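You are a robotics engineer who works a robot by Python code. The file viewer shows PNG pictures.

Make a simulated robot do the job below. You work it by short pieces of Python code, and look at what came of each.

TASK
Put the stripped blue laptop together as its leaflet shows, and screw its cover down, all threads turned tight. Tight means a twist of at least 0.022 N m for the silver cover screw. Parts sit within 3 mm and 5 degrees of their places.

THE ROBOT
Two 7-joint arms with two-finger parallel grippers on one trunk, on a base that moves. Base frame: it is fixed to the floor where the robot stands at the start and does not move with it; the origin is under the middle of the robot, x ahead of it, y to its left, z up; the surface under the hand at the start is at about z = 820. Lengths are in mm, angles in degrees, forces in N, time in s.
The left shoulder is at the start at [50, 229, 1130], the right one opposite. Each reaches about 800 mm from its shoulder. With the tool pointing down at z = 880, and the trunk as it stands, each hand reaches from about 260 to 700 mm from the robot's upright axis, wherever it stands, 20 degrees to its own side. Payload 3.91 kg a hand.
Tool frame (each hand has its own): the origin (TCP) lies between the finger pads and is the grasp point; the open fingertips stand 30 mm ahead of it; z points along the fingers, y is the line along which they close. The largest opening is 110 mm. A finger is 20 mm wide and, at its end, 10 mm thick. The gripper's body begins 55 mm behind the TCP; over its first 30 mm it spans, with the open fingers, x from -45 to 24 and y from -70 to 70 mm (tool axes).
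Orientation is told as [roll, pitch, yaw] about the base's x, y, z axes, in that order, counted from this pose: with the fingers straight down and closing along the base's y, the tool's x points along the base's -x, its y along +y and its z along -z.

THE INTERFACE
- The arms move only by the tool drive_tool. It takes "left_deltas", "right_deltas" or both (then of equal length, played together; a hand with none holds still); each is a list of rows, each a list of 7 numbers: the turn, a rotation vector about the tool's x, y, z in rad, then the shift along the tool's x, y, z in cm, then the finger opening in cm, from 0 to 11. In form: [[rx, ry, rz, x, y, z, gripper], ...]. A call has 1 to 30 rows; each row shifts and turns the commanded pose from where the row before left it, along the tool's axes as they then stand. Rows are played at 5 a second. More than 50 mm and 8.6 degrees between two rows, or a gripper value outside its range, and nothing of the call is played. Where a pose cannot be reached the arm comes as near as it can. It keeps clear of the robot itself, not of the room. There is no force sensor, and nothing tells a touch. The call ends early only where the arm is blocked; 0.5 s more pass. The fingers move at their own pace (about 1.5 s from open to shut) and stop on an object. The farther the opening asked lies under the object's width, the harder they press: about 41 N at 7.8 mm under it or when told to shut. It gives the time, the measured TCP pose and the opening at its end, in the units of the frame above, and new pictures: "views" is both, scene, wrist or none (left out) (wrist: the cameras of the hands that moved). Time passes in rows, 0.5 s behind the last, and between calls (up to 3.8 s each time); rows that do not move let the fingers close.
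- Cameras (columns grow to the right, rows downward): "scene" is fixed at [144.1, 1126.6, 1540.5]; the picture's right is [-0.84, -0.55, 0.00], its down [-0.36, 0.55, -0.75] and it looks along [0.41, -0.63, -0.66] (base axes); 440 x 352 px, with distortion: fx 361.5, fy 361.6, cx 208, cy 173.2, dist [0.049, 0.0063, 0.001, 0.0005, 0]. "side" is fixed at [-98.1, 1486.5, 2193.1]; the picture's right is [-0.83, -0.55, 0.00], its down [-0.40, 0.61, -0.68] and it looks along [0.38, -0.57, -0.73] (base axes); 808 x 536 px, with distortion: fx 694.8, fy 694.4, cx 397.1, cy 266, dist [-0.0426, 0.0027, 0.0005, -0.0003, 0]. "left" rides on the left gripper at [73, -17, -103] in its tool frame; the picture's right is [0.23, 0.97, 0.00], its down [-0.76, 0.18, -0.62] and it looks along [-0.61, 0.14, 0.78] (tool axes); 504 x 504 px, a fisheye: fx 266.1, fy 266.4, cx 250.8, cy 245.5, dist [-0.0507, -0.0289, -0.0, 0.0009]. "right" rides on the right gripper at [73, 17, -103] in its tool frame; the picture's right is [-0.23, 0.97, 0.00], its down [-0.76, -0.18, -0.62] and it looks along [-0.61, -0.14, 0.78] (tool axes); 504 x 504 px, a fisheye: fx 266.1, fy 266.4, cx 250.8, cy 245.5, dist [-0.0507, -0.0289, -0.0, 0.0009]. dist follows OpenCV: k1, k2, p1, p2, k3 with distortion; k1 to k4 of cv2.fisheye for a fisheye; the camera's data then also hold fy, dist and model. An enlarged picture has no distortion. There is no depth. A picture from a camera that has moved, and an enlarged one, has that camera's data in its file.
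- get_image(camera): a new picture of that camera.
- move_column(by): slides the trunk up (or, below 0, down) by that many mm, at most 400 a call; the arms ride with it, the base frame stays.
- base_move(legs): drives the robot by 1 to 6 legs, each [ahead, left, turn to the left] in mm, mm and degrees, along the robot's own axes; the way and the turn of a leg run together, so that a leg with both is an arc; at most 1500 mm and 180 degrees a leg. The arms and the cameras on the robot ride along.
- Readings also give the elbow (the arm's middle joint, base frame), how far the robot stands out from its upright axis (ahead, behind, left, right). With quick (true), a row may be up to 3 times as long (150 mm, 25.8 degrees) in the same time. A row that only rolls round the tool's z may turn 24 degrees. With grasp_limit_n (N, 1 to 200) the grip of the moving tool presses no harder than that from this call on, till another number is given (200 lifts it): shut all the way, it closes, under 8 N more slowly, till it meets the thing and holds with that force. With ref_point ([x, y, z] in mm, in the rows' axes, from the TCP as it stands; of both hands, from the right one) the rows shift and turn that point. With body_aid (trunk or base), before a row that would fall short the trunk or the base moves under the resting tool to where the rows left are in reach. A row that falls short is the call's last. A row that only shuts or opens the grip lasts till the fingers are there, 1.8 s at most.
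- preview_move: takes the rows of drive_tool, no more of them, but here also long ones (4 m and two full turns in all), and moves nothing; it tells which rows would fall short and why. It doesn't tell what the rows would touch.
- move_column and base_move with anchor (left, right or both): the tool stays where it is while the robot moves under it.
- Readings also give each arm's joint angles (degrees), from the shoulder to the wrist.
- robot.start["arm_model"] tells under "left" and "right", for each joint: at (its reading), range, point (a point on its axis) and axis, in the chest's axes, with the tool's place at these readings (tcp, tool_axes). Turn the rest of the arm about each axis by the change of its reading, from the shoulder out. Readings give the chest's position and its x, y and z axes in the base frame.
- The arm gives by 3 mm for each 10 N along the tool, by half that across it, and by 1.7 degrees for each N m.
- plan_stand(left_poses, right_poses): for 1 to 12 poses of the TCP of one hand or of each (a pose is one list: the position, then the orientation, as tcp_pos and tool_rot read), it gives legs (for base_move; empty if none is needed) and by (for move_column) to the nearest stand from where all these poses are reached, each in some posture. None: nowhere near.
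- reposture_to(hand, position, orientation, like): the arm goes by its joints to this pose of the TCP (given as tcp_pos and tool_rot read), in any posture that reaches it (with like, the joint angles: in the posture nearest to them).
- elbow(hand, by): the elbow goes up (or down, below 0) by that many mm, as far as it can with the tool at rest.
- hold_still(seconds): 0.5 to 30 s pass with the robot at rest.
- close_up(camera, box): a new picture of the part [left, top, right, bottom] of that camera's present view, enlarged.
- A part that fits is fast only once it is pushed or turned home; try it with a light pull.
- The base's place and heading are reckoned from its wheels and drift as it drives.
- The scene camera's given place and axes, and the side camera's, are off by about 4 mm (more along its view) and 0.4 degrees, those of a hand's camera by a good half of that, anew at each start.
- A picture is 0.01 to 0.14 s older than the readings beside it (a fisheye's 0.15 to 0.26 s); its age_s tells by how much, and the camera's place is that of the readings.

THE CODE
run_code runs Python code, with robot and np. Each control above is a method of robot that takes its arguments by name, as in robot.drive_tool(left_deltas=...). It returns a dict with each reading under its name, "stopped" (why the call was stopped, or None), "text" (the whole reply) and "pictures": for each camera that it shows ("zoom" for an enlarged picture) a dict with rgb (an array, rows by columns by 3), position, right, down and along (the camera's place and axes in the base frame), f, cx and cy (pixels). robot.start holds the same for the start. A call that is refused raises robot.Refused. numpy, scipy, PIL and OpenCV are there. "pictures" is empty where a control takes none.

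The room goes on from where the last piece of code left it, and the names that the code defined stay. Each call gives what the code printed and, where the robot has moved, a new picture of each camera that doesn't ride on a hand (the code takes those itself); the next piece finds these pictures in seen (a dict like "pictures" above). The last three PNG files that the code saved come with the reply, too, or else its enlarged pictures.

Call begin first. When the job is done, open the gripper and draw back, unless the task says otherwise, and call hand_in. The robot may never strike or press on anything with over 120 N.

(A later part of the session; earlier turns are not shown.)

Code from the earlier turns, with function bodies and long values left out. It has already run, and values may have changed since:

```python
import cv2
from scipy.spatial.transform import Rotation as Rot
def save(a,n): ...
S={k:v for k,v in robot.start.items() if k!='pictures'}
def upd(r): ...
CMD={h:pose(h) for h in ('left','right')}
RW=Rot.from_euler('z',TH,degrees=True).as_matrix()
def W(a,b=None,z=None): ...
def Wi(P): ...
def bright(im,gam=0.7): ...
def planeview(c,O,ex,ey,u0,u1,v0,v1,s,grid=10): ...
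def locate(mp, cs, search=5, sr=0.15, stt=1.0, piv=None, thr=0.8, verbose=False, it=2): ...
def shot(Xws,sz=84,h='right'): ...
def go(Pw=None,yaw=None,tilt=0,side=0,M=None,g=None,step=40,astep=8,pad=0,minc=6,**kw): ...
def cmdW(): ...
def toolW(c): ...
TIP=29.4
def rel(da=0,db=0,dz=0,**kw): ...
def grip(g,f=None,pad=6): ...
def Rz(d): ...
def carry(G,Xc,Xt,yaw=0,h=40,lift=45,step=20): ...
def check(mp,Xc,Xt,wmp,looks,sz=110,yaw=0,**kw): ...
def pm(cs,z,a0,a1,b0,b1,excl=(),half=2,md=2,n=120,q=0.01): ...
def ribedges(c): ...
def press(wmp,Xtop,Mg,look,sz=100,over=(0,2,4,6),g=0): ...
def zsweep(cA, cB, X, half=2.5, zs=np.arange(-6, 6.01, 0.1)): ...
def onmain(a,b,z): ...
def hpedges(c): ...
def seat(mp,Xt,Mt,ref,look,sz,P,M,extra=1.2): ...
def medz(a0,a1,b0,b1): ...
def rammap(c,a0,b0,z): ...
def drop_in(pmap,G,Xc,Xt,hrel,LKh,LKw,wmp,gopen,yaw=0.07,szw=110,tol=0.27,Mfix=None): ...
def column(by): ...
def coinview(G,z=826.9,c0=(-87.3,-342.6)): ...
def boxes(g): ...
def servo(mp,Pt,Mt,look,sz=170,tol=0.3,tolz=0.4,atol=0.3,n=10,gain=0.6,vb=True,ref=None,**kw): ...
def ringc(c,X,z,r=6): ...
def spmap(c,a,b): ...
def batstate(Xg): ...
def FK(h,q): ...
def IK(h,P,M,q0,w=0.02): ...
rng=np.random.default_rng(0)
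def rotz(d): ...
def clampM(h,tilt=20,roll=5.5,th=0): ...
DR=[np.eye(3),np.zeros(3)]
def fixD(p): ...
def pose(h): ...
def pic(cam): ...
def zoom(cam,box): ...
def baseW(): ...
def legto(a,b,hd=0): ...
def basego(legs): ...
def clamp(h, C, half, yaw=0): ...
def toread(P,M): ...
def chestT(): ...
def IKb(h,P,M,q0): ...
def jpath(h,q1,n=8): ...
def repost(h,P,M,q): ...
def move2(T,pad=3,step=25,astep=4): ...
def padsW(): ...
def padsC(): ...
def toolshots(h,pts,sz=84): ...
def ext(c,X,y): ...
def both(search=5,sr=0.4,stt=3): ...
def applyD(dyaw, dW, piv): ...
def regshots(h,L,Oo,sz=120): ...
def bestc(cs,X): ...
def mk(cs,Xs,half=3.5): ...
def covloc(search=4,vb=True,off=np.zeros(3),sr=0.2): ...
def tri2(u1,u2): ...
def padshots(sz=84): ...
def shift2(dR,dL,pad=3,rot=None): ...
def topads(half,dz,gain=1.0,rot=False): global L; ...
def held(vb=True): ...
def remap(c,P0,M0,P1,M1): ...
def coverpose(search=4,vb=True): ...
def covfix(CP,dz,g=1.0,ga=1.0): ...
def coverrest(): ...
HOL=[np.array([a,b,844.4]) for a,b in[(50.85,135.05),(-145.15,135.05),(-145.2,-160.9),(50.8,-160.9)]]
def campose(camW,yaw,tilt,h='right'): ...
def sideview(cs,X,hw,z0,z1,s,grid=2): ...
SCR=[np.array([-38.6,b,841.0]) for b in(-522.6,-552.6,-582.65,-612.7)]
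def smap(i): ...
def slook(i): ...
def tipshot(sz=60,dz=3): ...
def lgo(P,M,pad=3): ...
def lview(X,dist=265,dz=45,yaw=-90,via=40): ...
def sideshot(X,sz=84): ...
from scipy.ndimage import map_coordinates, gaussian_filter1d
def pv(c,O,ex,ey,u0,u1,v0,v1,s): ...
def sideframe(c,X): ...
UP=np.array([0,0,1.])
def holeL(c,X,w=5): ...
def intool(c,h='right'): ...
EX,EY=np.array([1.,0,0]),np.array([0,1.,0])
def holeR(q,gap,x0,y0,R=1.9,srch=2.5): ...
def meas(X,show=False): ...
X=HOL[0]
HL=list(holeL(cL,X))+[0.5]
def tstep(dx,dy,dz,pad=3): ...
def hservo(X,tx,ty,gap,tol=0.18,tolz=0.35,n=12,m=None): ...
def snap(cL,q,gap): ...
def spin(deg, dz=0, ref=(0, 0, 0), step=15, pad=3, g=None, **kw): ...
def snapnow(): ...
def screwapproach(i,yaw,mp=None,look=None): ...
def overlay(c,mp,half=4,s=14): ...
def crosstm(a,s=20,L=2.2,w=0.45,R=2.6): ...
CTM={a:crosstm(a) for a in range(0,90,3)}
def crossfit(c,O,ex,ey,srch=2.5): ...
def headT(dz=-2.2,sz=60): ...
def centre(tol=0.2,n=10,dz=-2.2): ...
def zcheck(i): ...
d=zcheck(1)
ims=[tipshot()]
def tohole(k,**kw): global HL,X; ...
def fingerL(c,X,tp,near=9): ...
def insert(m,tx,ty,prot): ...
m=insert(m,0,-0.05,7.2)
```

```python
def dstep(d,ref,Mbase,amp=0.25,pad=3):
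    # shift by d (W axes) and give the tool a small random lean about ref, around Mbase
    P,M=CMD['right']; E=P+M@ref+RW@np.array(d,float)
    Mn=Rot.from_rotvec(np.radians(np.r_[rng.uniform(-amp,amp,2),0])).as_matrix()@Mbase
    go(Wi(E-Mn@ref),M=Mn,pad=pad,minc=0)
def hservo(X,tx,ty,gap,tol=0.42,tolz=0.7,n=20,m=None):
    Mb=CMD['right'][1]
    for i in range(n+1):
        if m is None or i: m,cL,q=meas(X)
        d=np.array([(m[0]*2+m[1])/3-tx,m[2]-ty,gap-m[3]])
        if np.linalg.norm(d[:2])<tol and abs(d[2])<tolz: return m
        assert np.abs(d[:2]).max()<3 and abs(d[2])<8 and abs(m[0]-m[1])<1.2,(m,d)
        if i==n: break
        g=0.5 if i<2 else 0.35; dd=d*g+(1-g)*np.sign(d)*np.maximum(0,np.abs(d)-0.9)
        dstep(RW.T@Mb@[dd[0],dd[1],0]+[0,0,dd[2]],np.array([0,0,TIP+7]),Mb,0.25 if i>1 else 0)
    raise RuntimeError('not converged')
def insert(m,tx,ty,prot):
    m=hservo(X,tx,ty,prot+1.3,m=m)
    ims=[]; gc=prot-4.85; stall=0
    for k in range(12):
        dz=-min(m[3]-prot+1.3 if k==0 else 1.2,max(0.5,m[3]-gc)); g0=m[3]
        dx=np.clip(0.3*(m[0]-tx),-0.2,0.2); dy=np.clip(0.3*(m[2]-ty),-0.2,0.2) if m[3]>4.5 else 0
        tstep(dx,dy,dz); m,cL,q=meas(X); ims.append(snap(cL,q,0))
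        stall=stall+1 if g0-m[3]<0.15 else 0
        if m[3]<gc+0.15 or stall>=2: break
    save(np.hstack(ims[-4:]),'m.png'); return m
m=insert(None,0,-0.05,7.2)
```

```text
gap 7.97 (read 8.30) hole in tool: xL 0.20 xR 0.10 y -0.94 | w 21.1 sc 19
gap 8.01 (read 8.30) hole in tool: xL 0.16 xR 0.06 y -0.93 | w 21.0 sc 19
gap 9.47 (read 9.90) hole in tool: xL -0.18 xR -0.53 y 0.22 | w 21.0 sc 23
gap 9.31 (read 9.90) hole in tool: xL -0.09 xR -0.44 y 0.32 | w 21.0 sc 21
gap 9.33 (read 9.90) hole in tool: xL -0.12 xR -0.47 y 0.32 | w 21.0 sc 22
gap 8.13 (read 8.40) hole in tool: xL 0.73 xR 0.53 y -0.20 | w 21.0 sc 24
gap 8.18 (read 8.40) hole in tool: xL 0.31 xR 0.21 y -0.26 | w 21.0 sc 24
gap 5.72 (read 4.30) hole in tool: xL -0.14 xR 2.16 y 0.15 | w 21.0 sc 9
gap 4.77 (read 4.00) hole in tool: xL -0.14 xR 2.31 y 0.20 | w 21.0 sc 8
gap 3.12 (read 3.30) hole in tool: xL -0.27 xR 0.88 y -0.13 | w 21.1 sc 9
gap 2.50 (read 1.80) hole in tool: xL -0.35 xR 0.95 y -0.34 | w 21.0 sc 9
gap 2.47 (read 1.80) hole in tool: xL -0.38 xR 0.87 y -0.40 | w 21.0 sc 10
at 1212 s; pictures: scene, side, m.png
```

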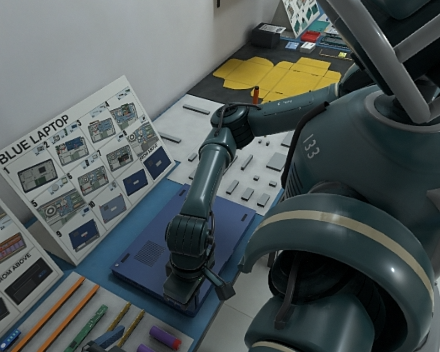

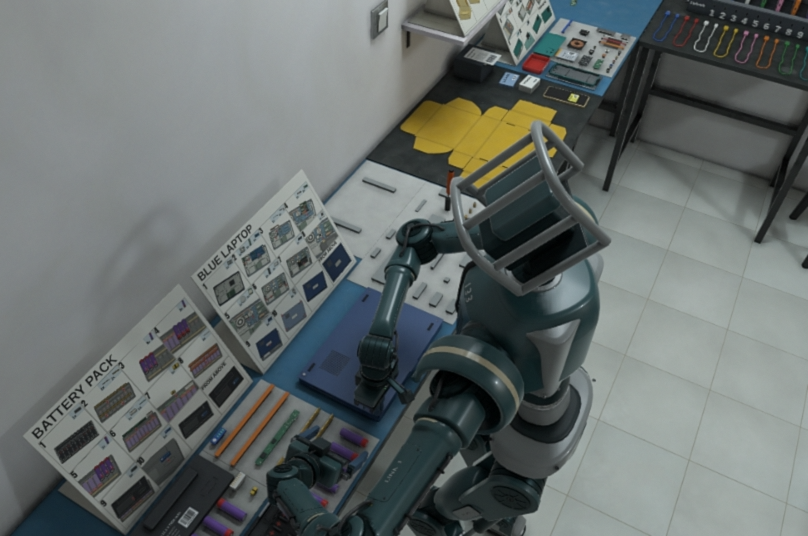

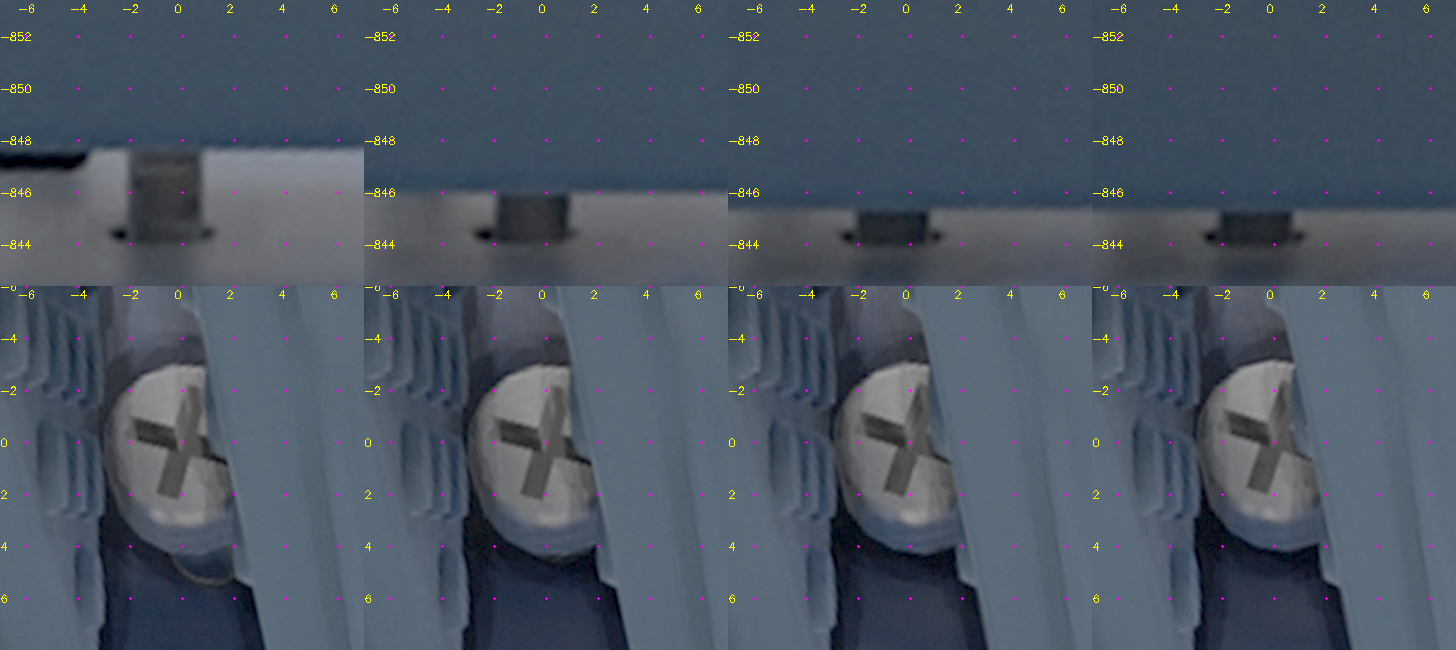

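```python
def startturn(total=None):
    j7=S['right_joint angles'][6]; deg=min(total or 999,160-j7); ims=[]
    tstep(0,0,-0.3,pad=0); spin(deg,dz=-0.3,step=9); ims.append(snapnow())
    grip(12,10,3); ims.append(snapnow())
    tstep(0,0,12); ims.append(snapnow()); print('turned',deg,S['right_joint angles'])
    save(np.hstack(ims),'m.png'); return deg
startturn()
```

```text
turned 234.9 [51.7, -10.5, -83.0, 92.8, -128.2, 103.7, 151.7]
at 1222 s; pictures: scene, side, m.png
```

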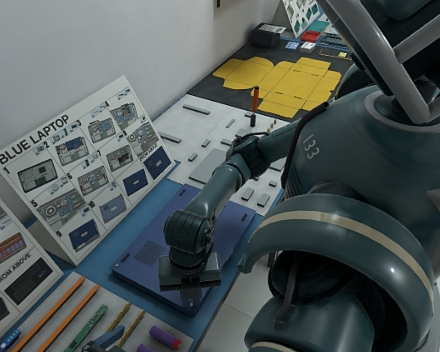

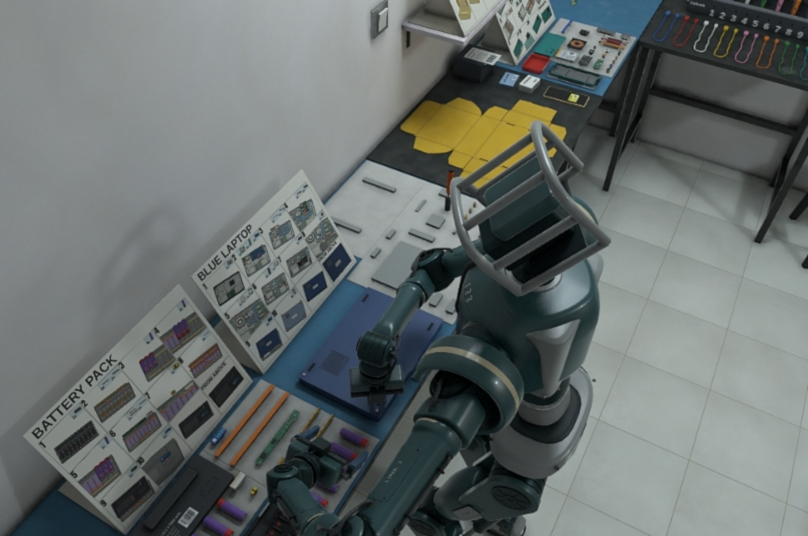

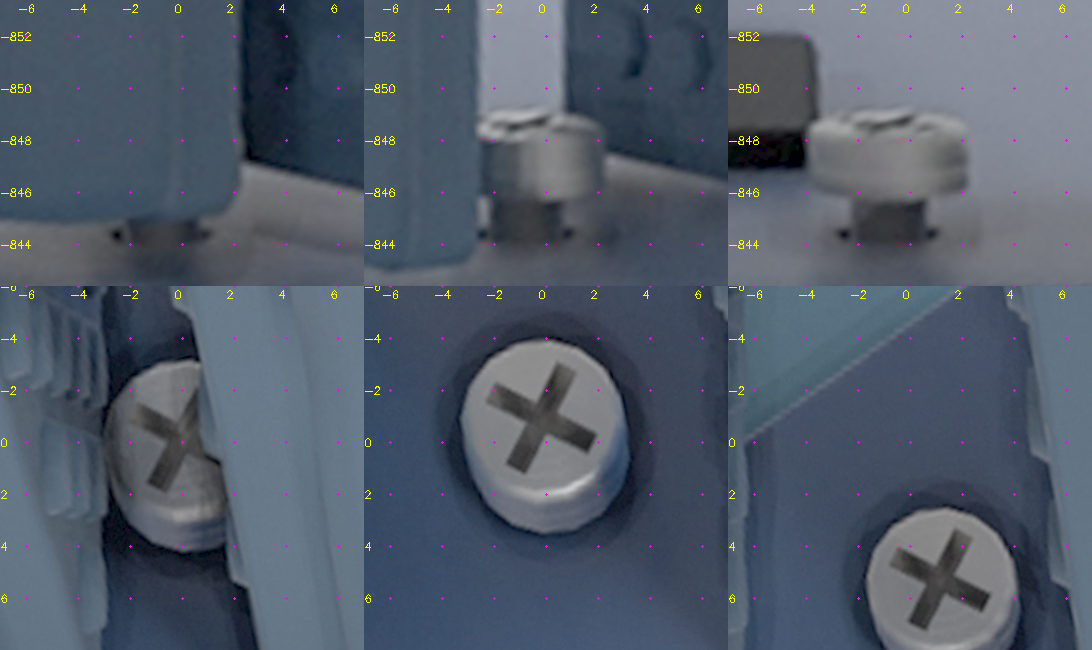

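```python
print('elbow',Wi(pose('right')[0]*0+DR[0]@np.array(S['right_elbow'])+DR[1]).round(0))
def elbW(h='right'): return Wi(DR[0]@np.array(S[h+'_elbow'])+DR[1]).round(0)
def backtoscrews():
    go(X+[0,0,TIP+70],step=25)
    spin(-(S['right_joint angles'][6]+40),step=20,pad=0); print(S['right_joint angles'],elbW())
    go([-60,-200,935],yaw=-30,g=18); print(S['right_joint angles'],elbW())
    if elbW()[2]<1120: upd(robot.elbow(hand='right',by=float(1170-elbW()[2]))); CMD['right']=pose('right'); print(S['right_joint angles'],elbW())
    go([-90,-500,925],yaw=-30); print(S['right_joint angles'],elbW())
def screwapproach(i,yaw):
    go(SCR[i]+[-30,0,TIP+25],yaw=yaw,step=25)
    go(SCR[i]+[-2,0,TIP+9],pad=3,step=10,minc=3); d=zcheck(i)
    rel(-d[0],-d[1],3-d[2],pad=3,minc=2); d=zcheck(i); assert np.abs(d[:2]).max()<2.5
    grip(12,10,2)
    rel(-d[0]*0.7,-d[1]*0.7,-2.2-d[2],pad=3,minc=2); d=zcheck(i)
    return d
backtoscrews()
d=screwapproach(2,-26); print(headT().round(2))
save(bright(tipshot()['rgb'][::-1,::-1].copy()),'tip.png')
```

```text
elbow [-125. -161. 1018.]
[80.0, -11.0, -95.2, 96.4, -100.2, 87.7, -34.7] [ -68. -157. 1150.]
[83.5, 54.9, -98.9, 125.4, -101.0, 80.6, -77.9] [-168. -479. 1178.]
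[79.0, 96.3, -95.4, 108.3, -94.1, 74.2, -136.9] [-373. -550. 1200.]
rel. screw [-1.67 -0.12 10.74] 7
rel. screw [ 1.05 -0.64  2.53] 8
rel. screw [-0.22 -0.43 -2.31] 8
[ 0.    0.6  64.26  0.92]
at 1236 s; pictures: scene, side, tip.png
```

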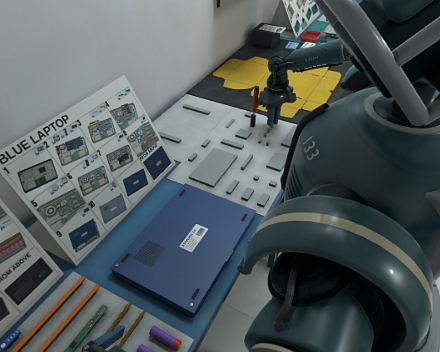

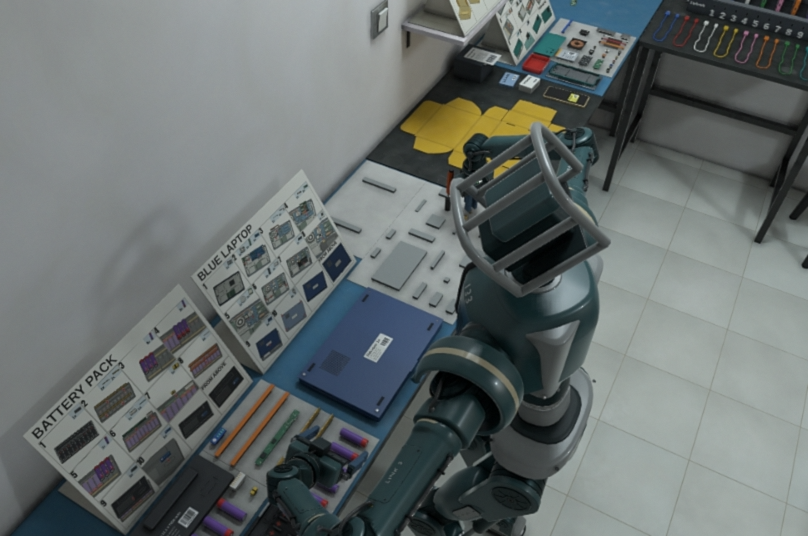

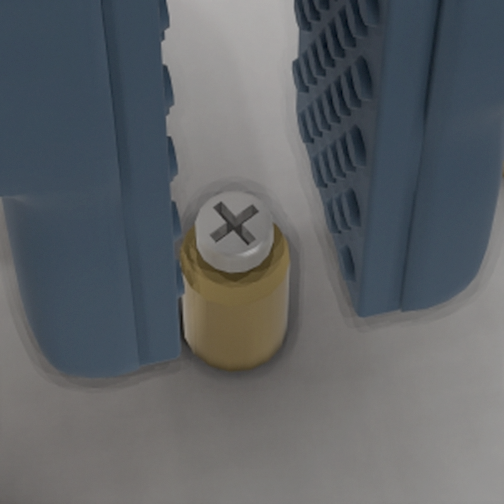

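```python
def takescrew(i):
    centre(0.25); d=zcheck(i); assert -3.2<d[2]<-1.4
    print(grip(0,10,5)); ims=[tipshot()]
    rel(dz=6,pad=3,step=1.5,minc=2); ims.append(tipshot())
    rel(dz=8,pad=3,step=3,minc=2); ims.append(tipshot()); print(S['right_opening']); assert S['right_opening']>4.5
    save(np.hstack([bright(a['rgb'][::-1,::-1].copy()) for a in ims]),'tip.png')
takescrew(2)
m=tohole(3)
```

```text
head [ 0.    0.6  64.27  0.92]
head [ 0.5   0.55 64.25  0.93]
head [ 0.55  0.65 64.2   0.93]
head [-0.3   0.   64.19  0.93]
rel. screw [-0.68  0.52 -1.39] 7
Traceback (most recent call last):
  File "code171", line 8, in <module>
    takescrew(2)
    ~~~~~~~~~^^^
  File "code171", line 3, in takescrew
    centre(0.25); d=zcheck(i); assert -3.2<d[2]<-1.4
                                      ^^^^^^^^^^^^^^
AssertionError
at 1238 s; pictures: scene, side, 4099_zoom.png, 4100_zoom.png, 4101_zoom.png
```

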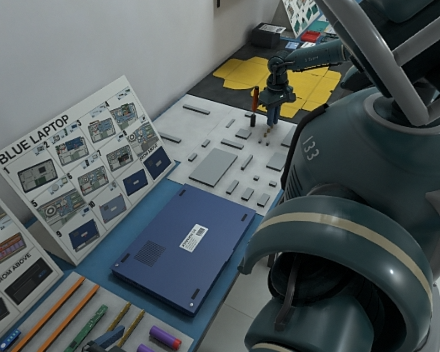

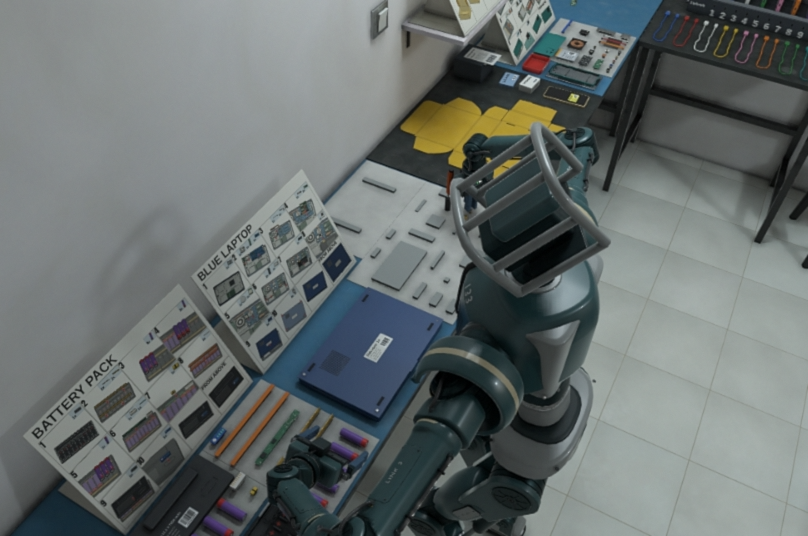

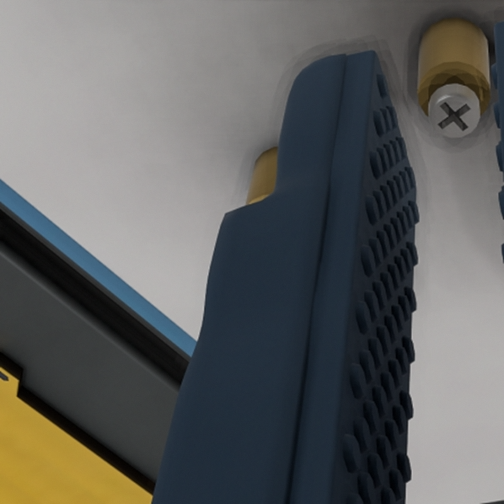

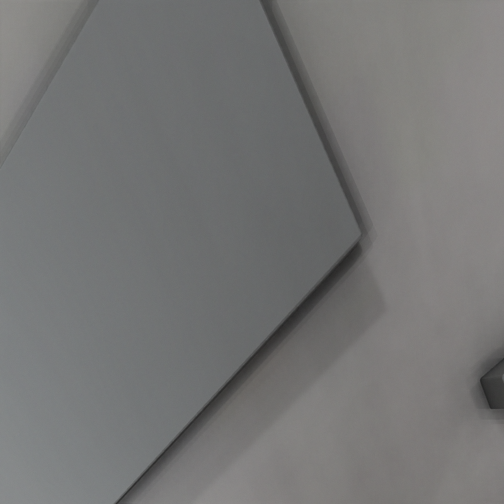

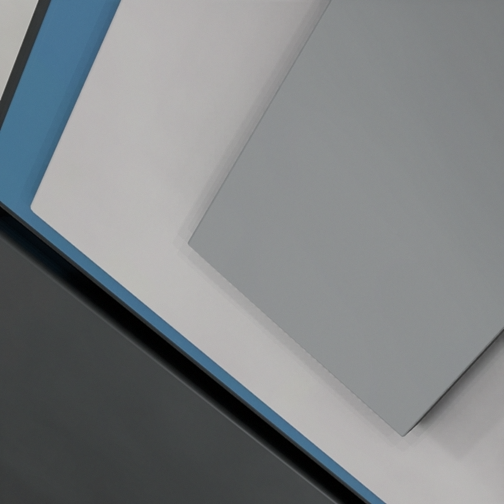

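```python
def takescrew(i):
    Mb=CMD['right'][1]
    for k in range(15):
        d=zcheck(i); h=headT(d[2]); print('head',h.round(2)); assert h[3]>0.5
        if abs(h[1])<0.33 and abs(h[0])<0.5 and -2.9<d[2]<-1.8: break
        dstep(0.45*(RW.T@Mb@[h[0],h[1],0]+[0,0,-2.3-d[2]]),np.array([0,0,TIP]),Mb,0.15 if k>1 else 0)
    else: raise RuntimeError('no')
    print(grip(0,10,5)); ims=[tipshot()]
    rel(dz=6,pad=3,step=1.5,minc=2); ims.append(tipshot())
    rel(dz=8,pad=3,step=3,minc=2); ims.append(tipshot()); print(S['right_opening']); assert S['right_opening']>4.5
    save(np.hstack([bright(a['rgb'][::-1,::-1].copy()) for a in ims]),'tip.png')
takescrew(2)
m=tohole(3)
```

```text
rel. screw [-0.68  0.52 -1.39] 7
head [-0.75 -0.1  64.2   0.93]
rel. screw [ 0.66  0.02 -2.29] 8
head [ 0.7  -0.2  64.29  0.91]
rel. screw [-0.21 -0.23 -2.31] 8
head [-0.05  0.4  64.23  0.93]
rel. screw [-0.23 -0.29 -2.31] 8
head [-0.05  0.45 64.29  0.93]
rel. screw [-0.59  1.8  -0.6 ] 4
head [-1.5  -0.25 64.19  0.92]
rel. screw [-0.02 -0.21 -2.97] 7
head [ 0.2   0.45 64.28  0.92]
rel. screw [ 0.95  0.02 -3.47] 7
head [ 0.95 -0.3  64.21  0.9 ]
rel. screw [ 0.61  1.2  -2.1 ] 6
head [ 0.   -1.15 64.32  0.89]
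rel. screw [ 0.13 -0.49 -2.33] 8
head [ 0.4   0.5  64.29  0.92]
rel. screw [ 0.16 -0.46 -2.33] 8
head [ 0.4   0.4  64.17  0.92]
rel. screw [-0.21  0.59 -2.35] 8
head [-0.35 -0.35 64.25  0.92]
rel. screw [-0.36  0.39 -2.35] 8
head [-0.4  -0.15 64.19  0.92]
5.1
5.5
left at [ 68. -23. 892.] [67.0, 29.5, -92.6, 81.8, 124.2, -36.7, -68.6]
[76.6, 37.3, -93.8, 95.7, -101.8, 79.4, -119.6] 5.5
[ -0.29 844.69   0.5 ]
gap 13.78 (read 13.50) hole in tool: xL -0.57 xR -1.02 y -0.53 | w 21.0 sc 20
at 1264 s; pictures: scene, side, tip.png, m.png, tipR.png
```

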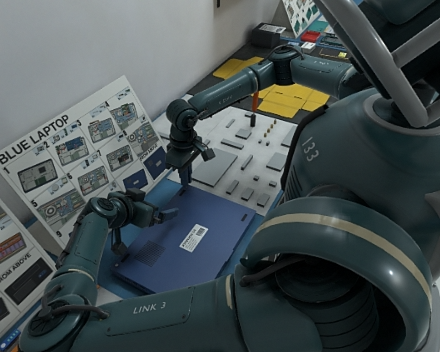

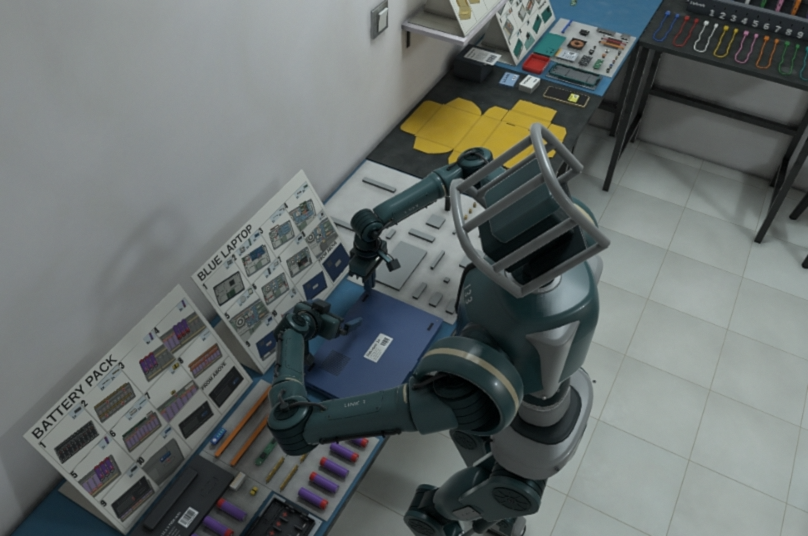

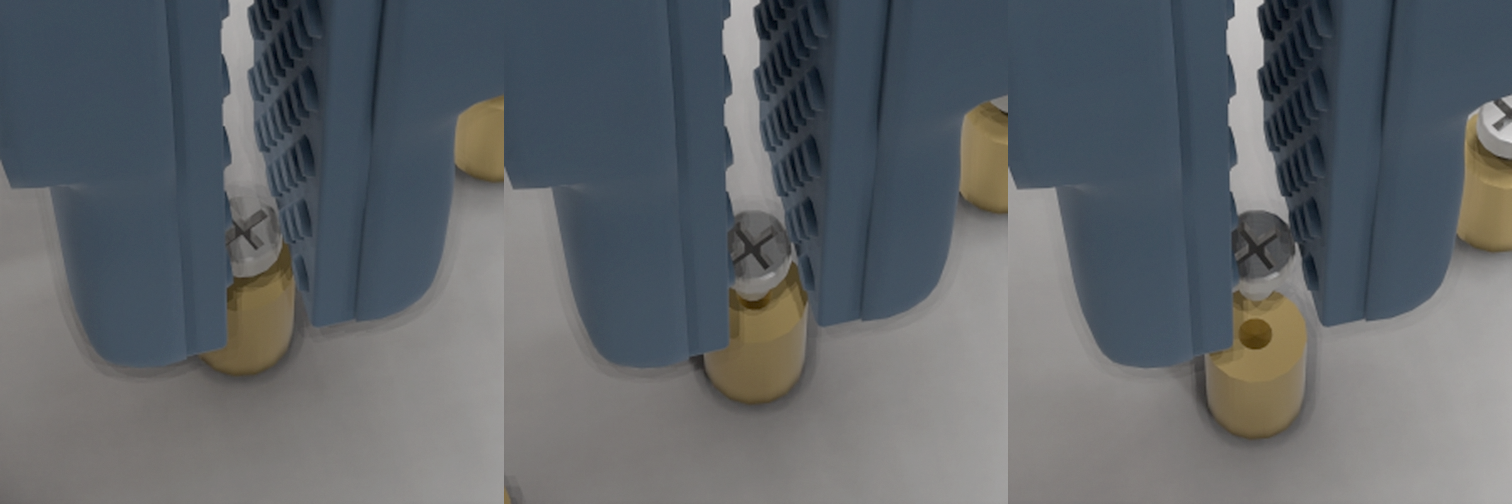

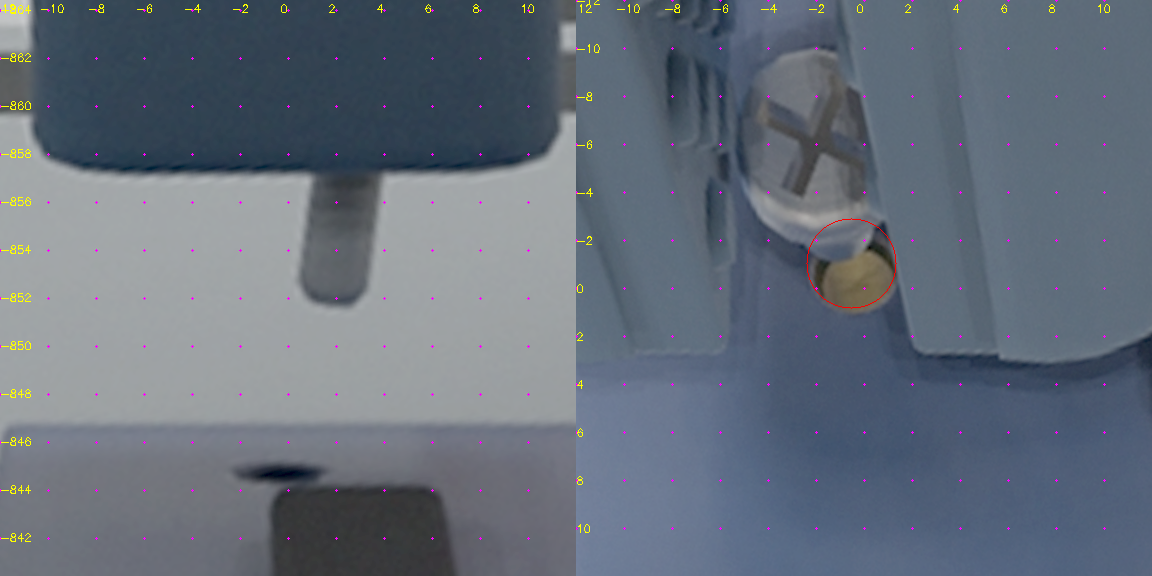

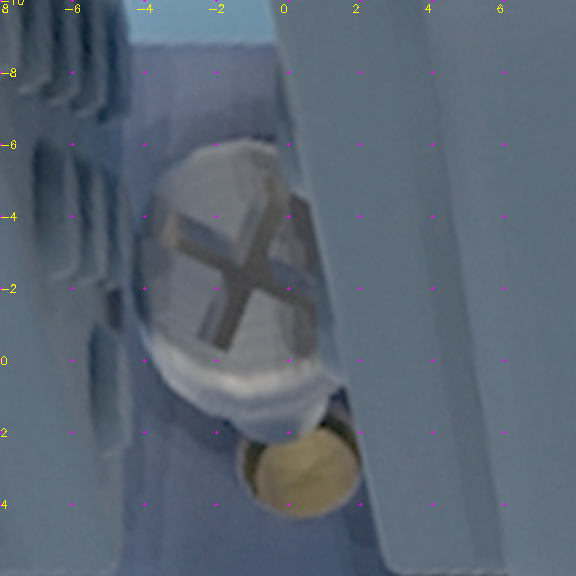

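```python
def insert2(m,tx,txh,ty,prot,dxr=0):
    m=hservo(X,tx+dxr,ty,prot+1.3,m=m)
    ims=[]; gc=prot-4.85; stall=0; tcur=tx
    for k in range(12):
        dz=-min(m[3]-prot+1.3 if k==0 else 1.0,max(0.5,m[3]-gc)); g0=m[3]
        tn=tx+(txh-tx)*np.clip((prot-1.0-(m[3]+dz))/1.8,0,1) if k else tx
        dx=np.clip(0.3*(m[0]-tcur),-0.2,0.2)-(tn-tcur); tcur=tn; dy=np.clip(0.3*(m[2]-ty),-0.2,0.2) if m[3]>4.5 else 0
        tstep(dx,dy,dz); m,cL,q=meas(X); ims.append(snap(cL,q,0))
        stall=stall+1 if g0-m[3]<0.15 else 0
        if m[3]<gc+0.3 or stall>=2: break
    save(np.hstack(ims[-4:]),'m.png'); return m
m=insert2(m,1.55,2.5,-0.25,6.6,dxr=-0.15)
```

```text
gap 8.00 (read 9.10) hole in tool: xL 1.86 xR 1.21 y -0.16 | w 21.1 sc 9
gap 4.91 (read 4.60) hole in tool: xL 1.78 xR -0.47 y -0.52 | w 21.1 sc 15
gap 3.84 (read 3.90) hole in tool: xL 1.74 xR 0.09 y -0.36 | w 21.1 sc 15
gap 2.61 (read 3.30) hole in tool: xL 2.53 xR 0.13 y -0.36 | w 21.0 sc 15
gap 2.63 (read 3.30) hole in tool: xL 2.40 xR 0.10 y -0.38 | w 21.0 sc 14
gap 1.68 (read 2.00) hole in tool: xL 2.33 xR 0.58 y -0.18 | w 21.0 sc 15
at 1270 s; pictures: scene, side, m.png
```

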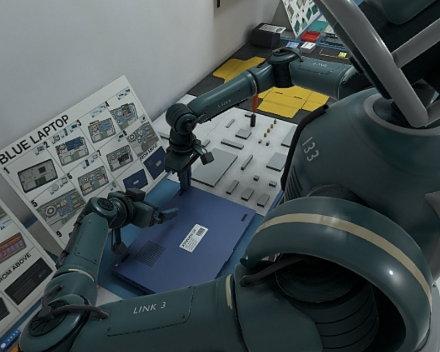

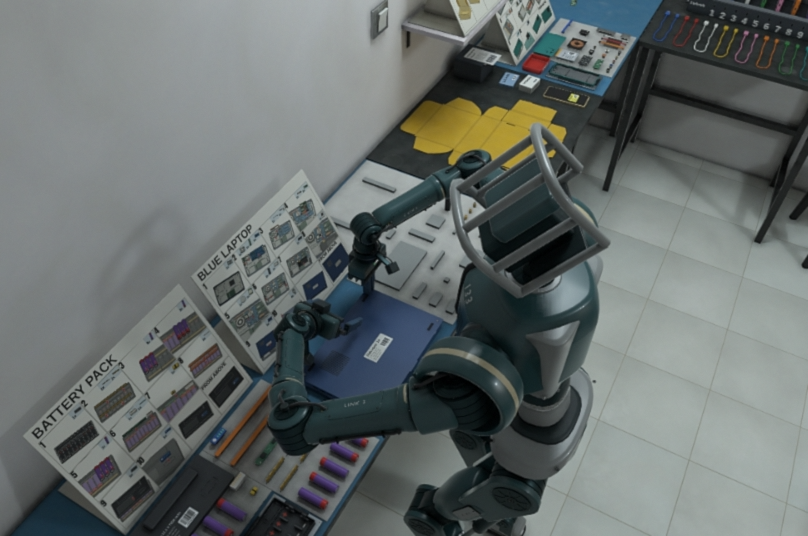

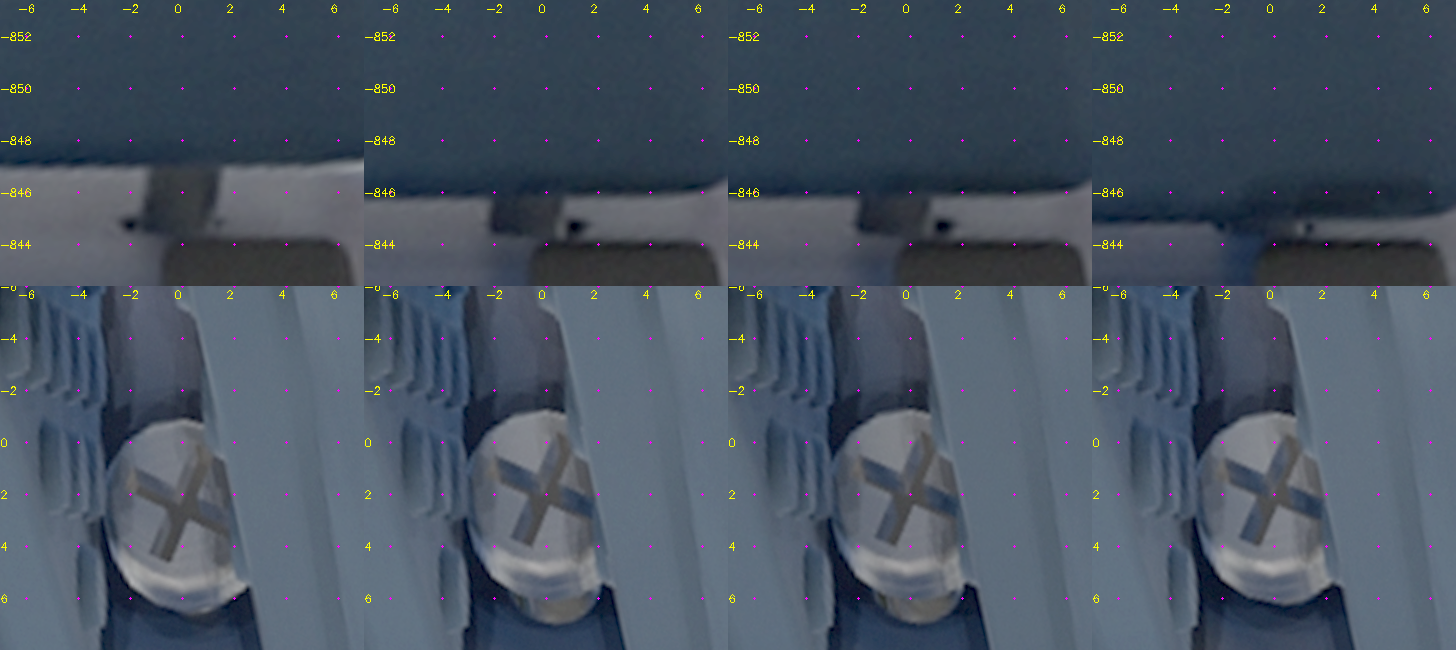

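```python
tstep(0,0,0.3,pad=0); grip(12,10,3); ims=[snapnow()]
tstep(0,0,9); ims.append(snapnow())
save(np.hstack(ims),'m.png')
```

```text
at 1272 s; pictures: scene, side, m.png
```

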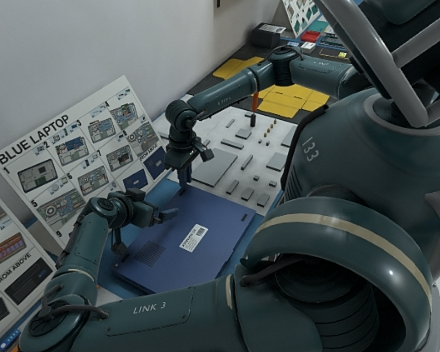

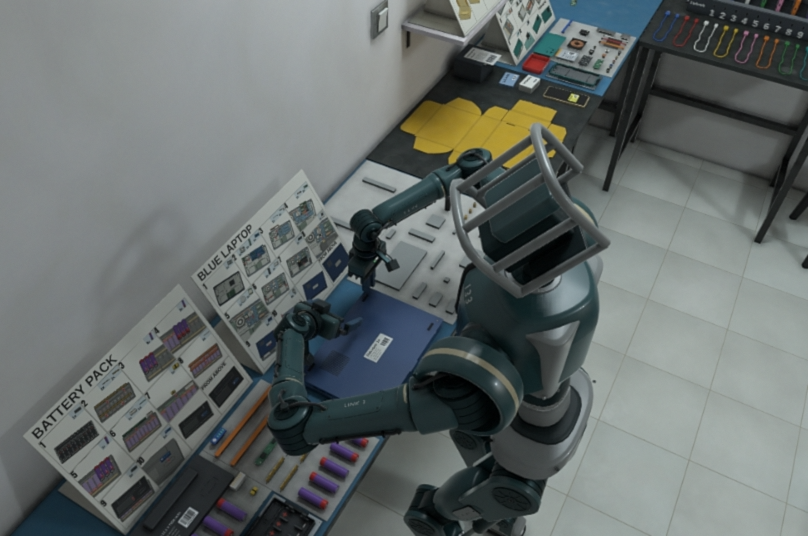

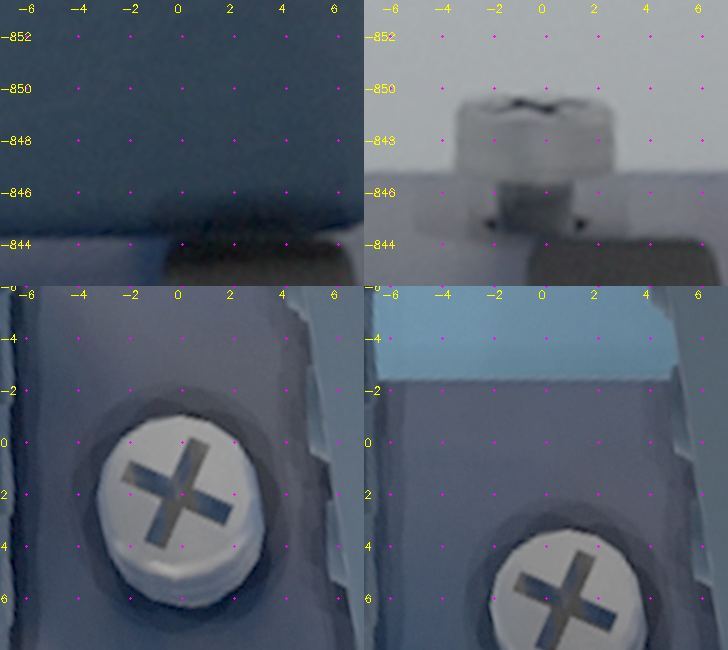

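```python
def regrip(top,gap=2.5,n=15):
    Mb=CMD['right'][1]
    for k in range(n):
        P,M=pose('right'); tp=Wi(P+M@[0,0,TIP]); cL=sideshot((tp+X)/2); uf,zf,wd=fingerL(cL,X,tp+[0,0,HL[2]],near=12); g=zf-HL[1]
        q=intool(tipshot(60,g-top)); h0=M.T@(W(X)-P); h=np.array(crossfit(q,np.array([h0[0],h0[1],TIP+g-top]),EX,EY))+[h0[0],h0[1],0,0]
        print('gap %.2f xL %.2f'%(g,HL[0]-uf),'head',h.round(2)); assert h[3]>0.6
        d=np.array([h[0],h[1],gap-g])
        if abs(d[1])<0.35 and abs(d[0])<0.45 and -0.5<d[2]<0.4: return h
        gn=0.5; dd=d*gn+(1-gn)*np.sign(d)*np.maximum(0,np.abs(d)-0.9)
        dstep(RW.T@Mb@[dd[0],dd[1],0]+[0,0,dd[2]],np.array([0,0,TIP]),Mb,0.15 if k>2 else 0)
    raise RuntimeError('no')
h=regrip(4.5); print(grip(0,10,5)); startturn(); print(elbW())
```

```text
gap 11.16 xL 1.96 head [ 1.51 -0.34 66.2   0.95]
gap 2.36 xL 0.80 head [ 0.65 -0.39 66.23  0.93]
gap 2.18 xL 0.70 head [ 0.69 -0.15 66.22  0.94]
gap 3.37 xL 0.76 head [ 0.59 -0.26 66.21  0.94]
gap 3.47 xL -0.03 head [-0.4   0.32 66.21  0.94]
gap 2.26 xL -0.18 head [-0.33  0.41 66.21  0.94]
gap 2.43 xL -0.02 head [-0.33  0.31 66.18  0.94]
5.3
turned 280.2 [58.1, 35.0, -68.5, 95.5, -115.2, 94.0, 155.4]
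[-132. -397. 1066.]
at 1289 s; pictures: scene, side, m.png
```

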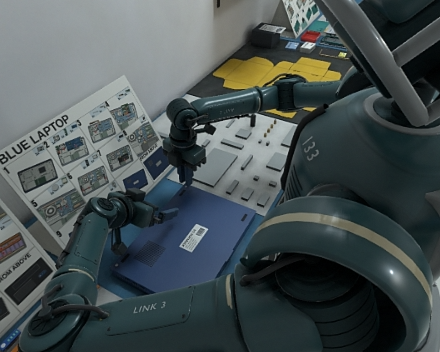

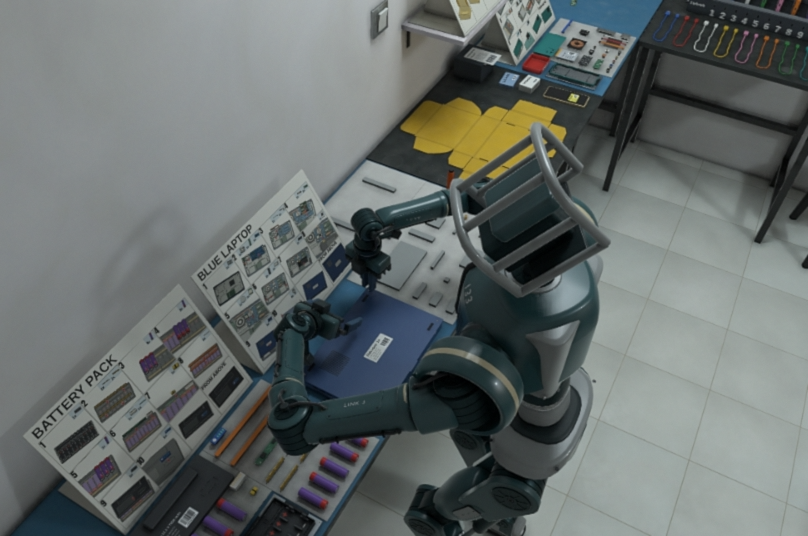

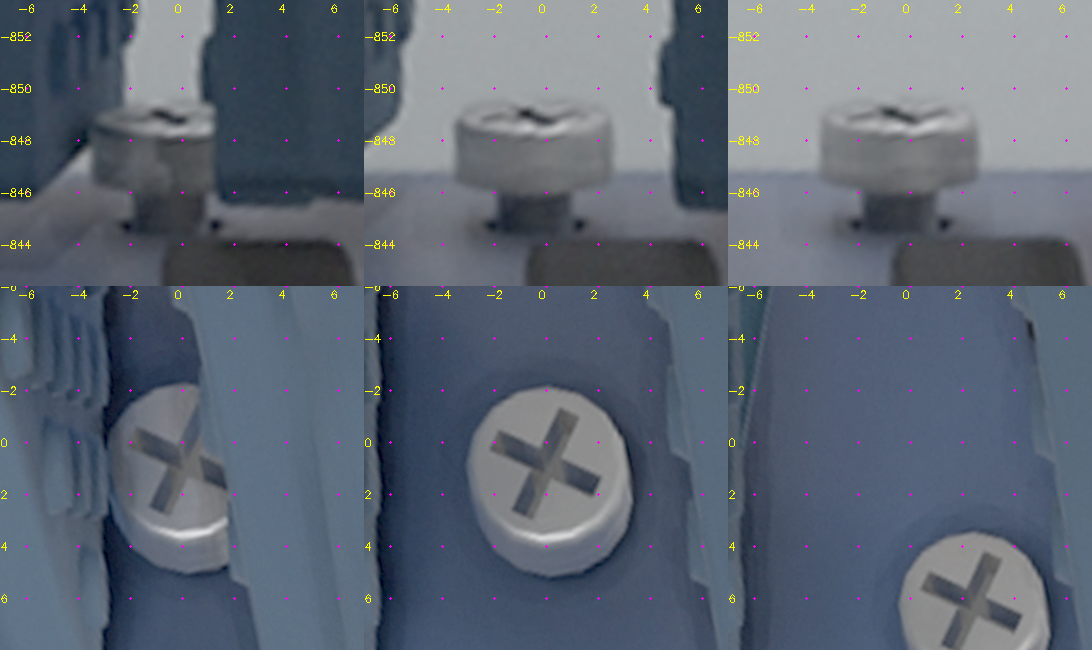

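```python
backtoscrews()
d=screwapproach(3,-17); print(S['right_joint angles'])
takescrew(3)
m=tohole(2)
```

```text
[73.7, 38.1, -80.2, 99.0, -102.6, 91.8, -37.2] [-116. -412. 1132.]
[72.1, 54.5, -85.2, 125.4, -103.9, 88.2, -78.7] [-173. -478. 1140.]
[64.5, 96.2, -82.3, 108.8, -93.2, 72.6, -136.2] [-372. -546. 1208.]
rel. screw [-3.05 -0.54 11.15] 15
rel. screw [0.17 0.07 2.54] 12
rel. screw [ 0.08  0.13 -1.27] 12
[49.3, 82.9, -69.2, 73.4, -89.0, 69.9, -172.9]
rel. screw [ 0.08  0.12 -1.27] 12
head [ 0.15  0.1  73.15  0.89]
rel. screw [ 0.05  0.09 -2.32] 12
head [ 0.15  0.15 73.15  0.89]
5.0
5.5
left at [-127.  -21.  890.] [70.2, 41.7, -112.6, 123.1, 57.1, -15.1, -1.0]
[48.4, 49.1, -76.9, 137.0, -122.0, 95.8, -96.2] 5.5
[ -0.55 845.3    0.5 ]
gap 15.71 (read 15.40) hole in tool: xL -1.06 xR -1.51 y 1.40 | w 20.8 sc 17
at 1320 s; pictures: scene, side, tip.png, m.png, tipR.png
```

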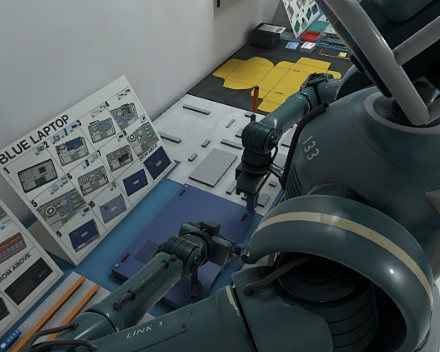

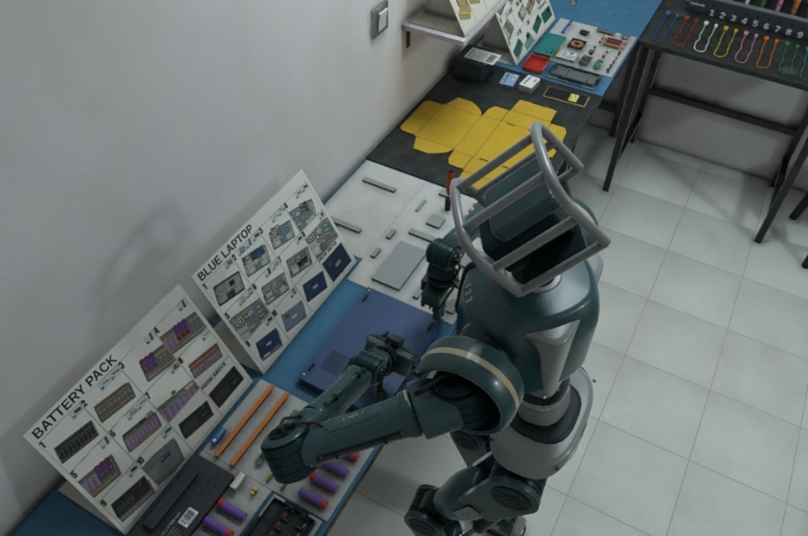

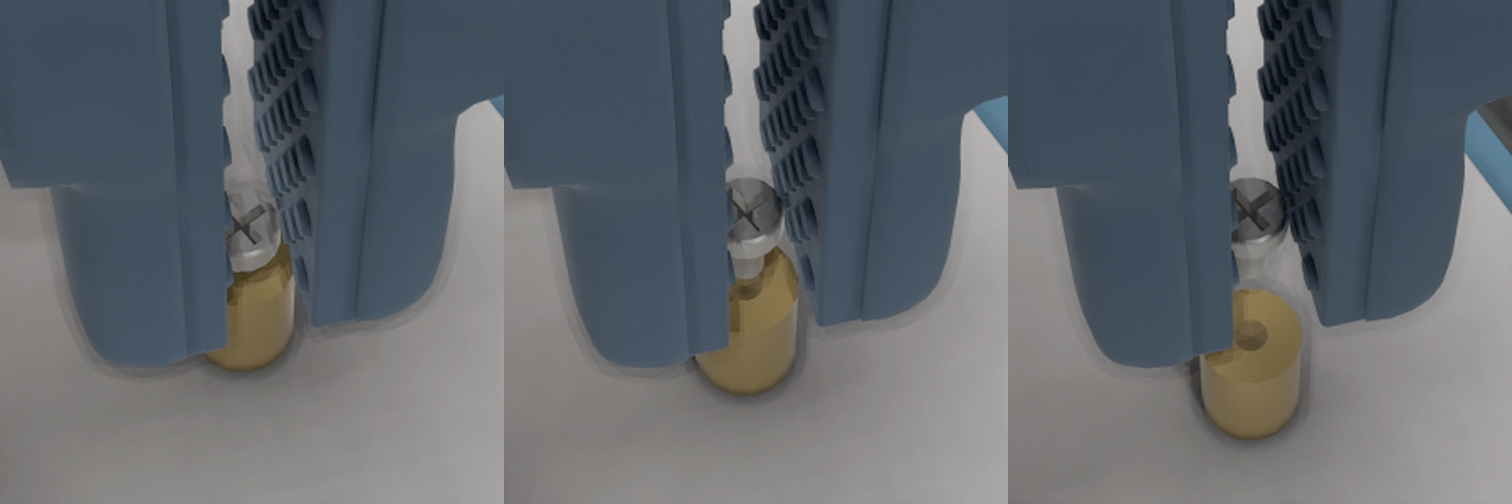

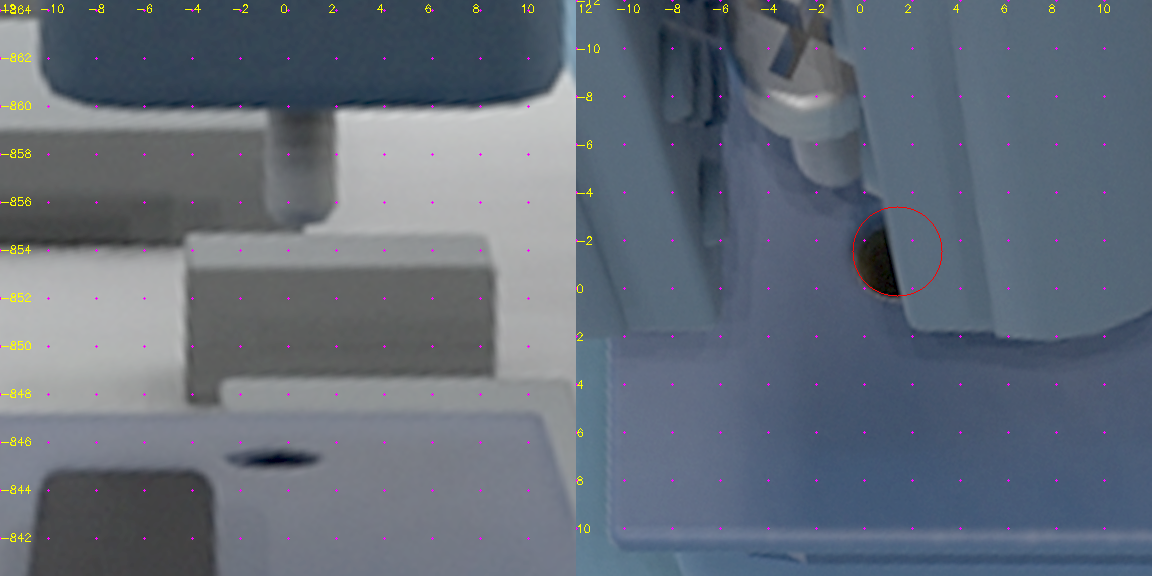

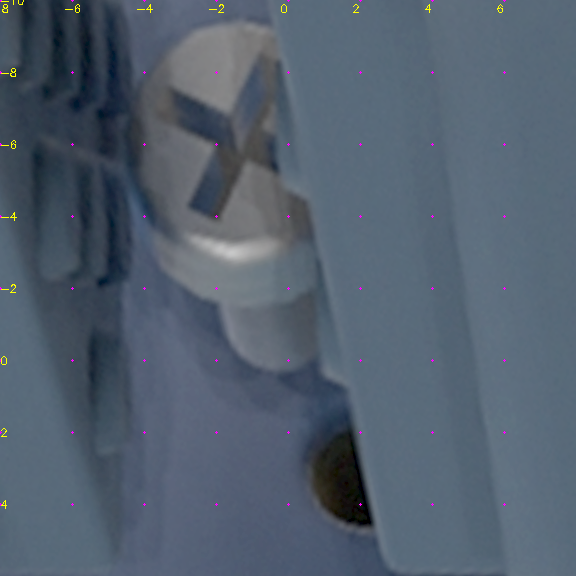

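```python
m=hservo(X,-0.12,-0.05,5.8+1.3,m=m); ims=[]
for k in range(8):
    dz=-min(m[3]-5.8+1.3 if k==0 else 1.0,max(0.5,m[3]-2.2))
    tstep(np.clip(0.3*m[0],-0.2,0.2),0,dz); m,cL,q=meas(X); ims.append(snap(cL,q,0))
    if m[3]<2.7: break
save(np.hstack(ims[-4:]),'m0.png')
assert m[3]<2.7 and abs(m[0])<1
```

```text
Traceback (most recent call last):
  File "code177", line 2, in <module>
    m=hservo(X,-0.12,-0.05,5.8+1.3,m=m); ims=[]
  File "code168", line 13, in hservo
    assert np.abs(d[:2]).max()<3 and abs(d[2])<8 and abs(m[0]-m[1])<1.2,(m,d)
           ^^^^^^^^^^^^^^^^^^^^^^^^^^^^^^^^^^^^^^^^^^^^^^^^^^^^^^^^^^^^
AssertionError: (array([-1.062, -1.512,  1.401, 15.713]), array([-1.092,  1.451, -8.613]))
at 1320 s; pictures: none, as the robot has not moved
```

```python
tstep(-1.0,1.3,-6)
m=hservo(X,-0.12,-0.05,5.8+1.3); ims=[]
for k in range(8):
    dz=-min(m[3]-5.8+1.3 if k==0 else 1.0,max(0.5,m[3]-2.2))
    tstep(np.clip(0.3*m[0],-0.2,0.2),0,dz); m,cL,q=meas(X); ims.append(snap(cL,q,0))
    if m[3]<2.7: break
save(np.hstack(ims[-4:]),'m0.png')
```

```text
gap 9.80 (read 9.60) hole in tool: xL 0.01 xR -0.39 y -0.35 | w 21.0 sc 32
gap 7.61 (read 7.20) hole in tool: xL -0.23 xR -0.38 y -0.08 | w 20.8 sc 24
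gap 3.53 (read 3.50) hole in tool: xL 0.06 xR 0.16 y -0.48 | w 21.0 sc 12
gap 2.54 (read 2.20) hole in tool: xL -0.13 xR -2.63 y -0.48 | w 21.0 sc 14
at 1324 s; pictures: scene, side, m0.png
```

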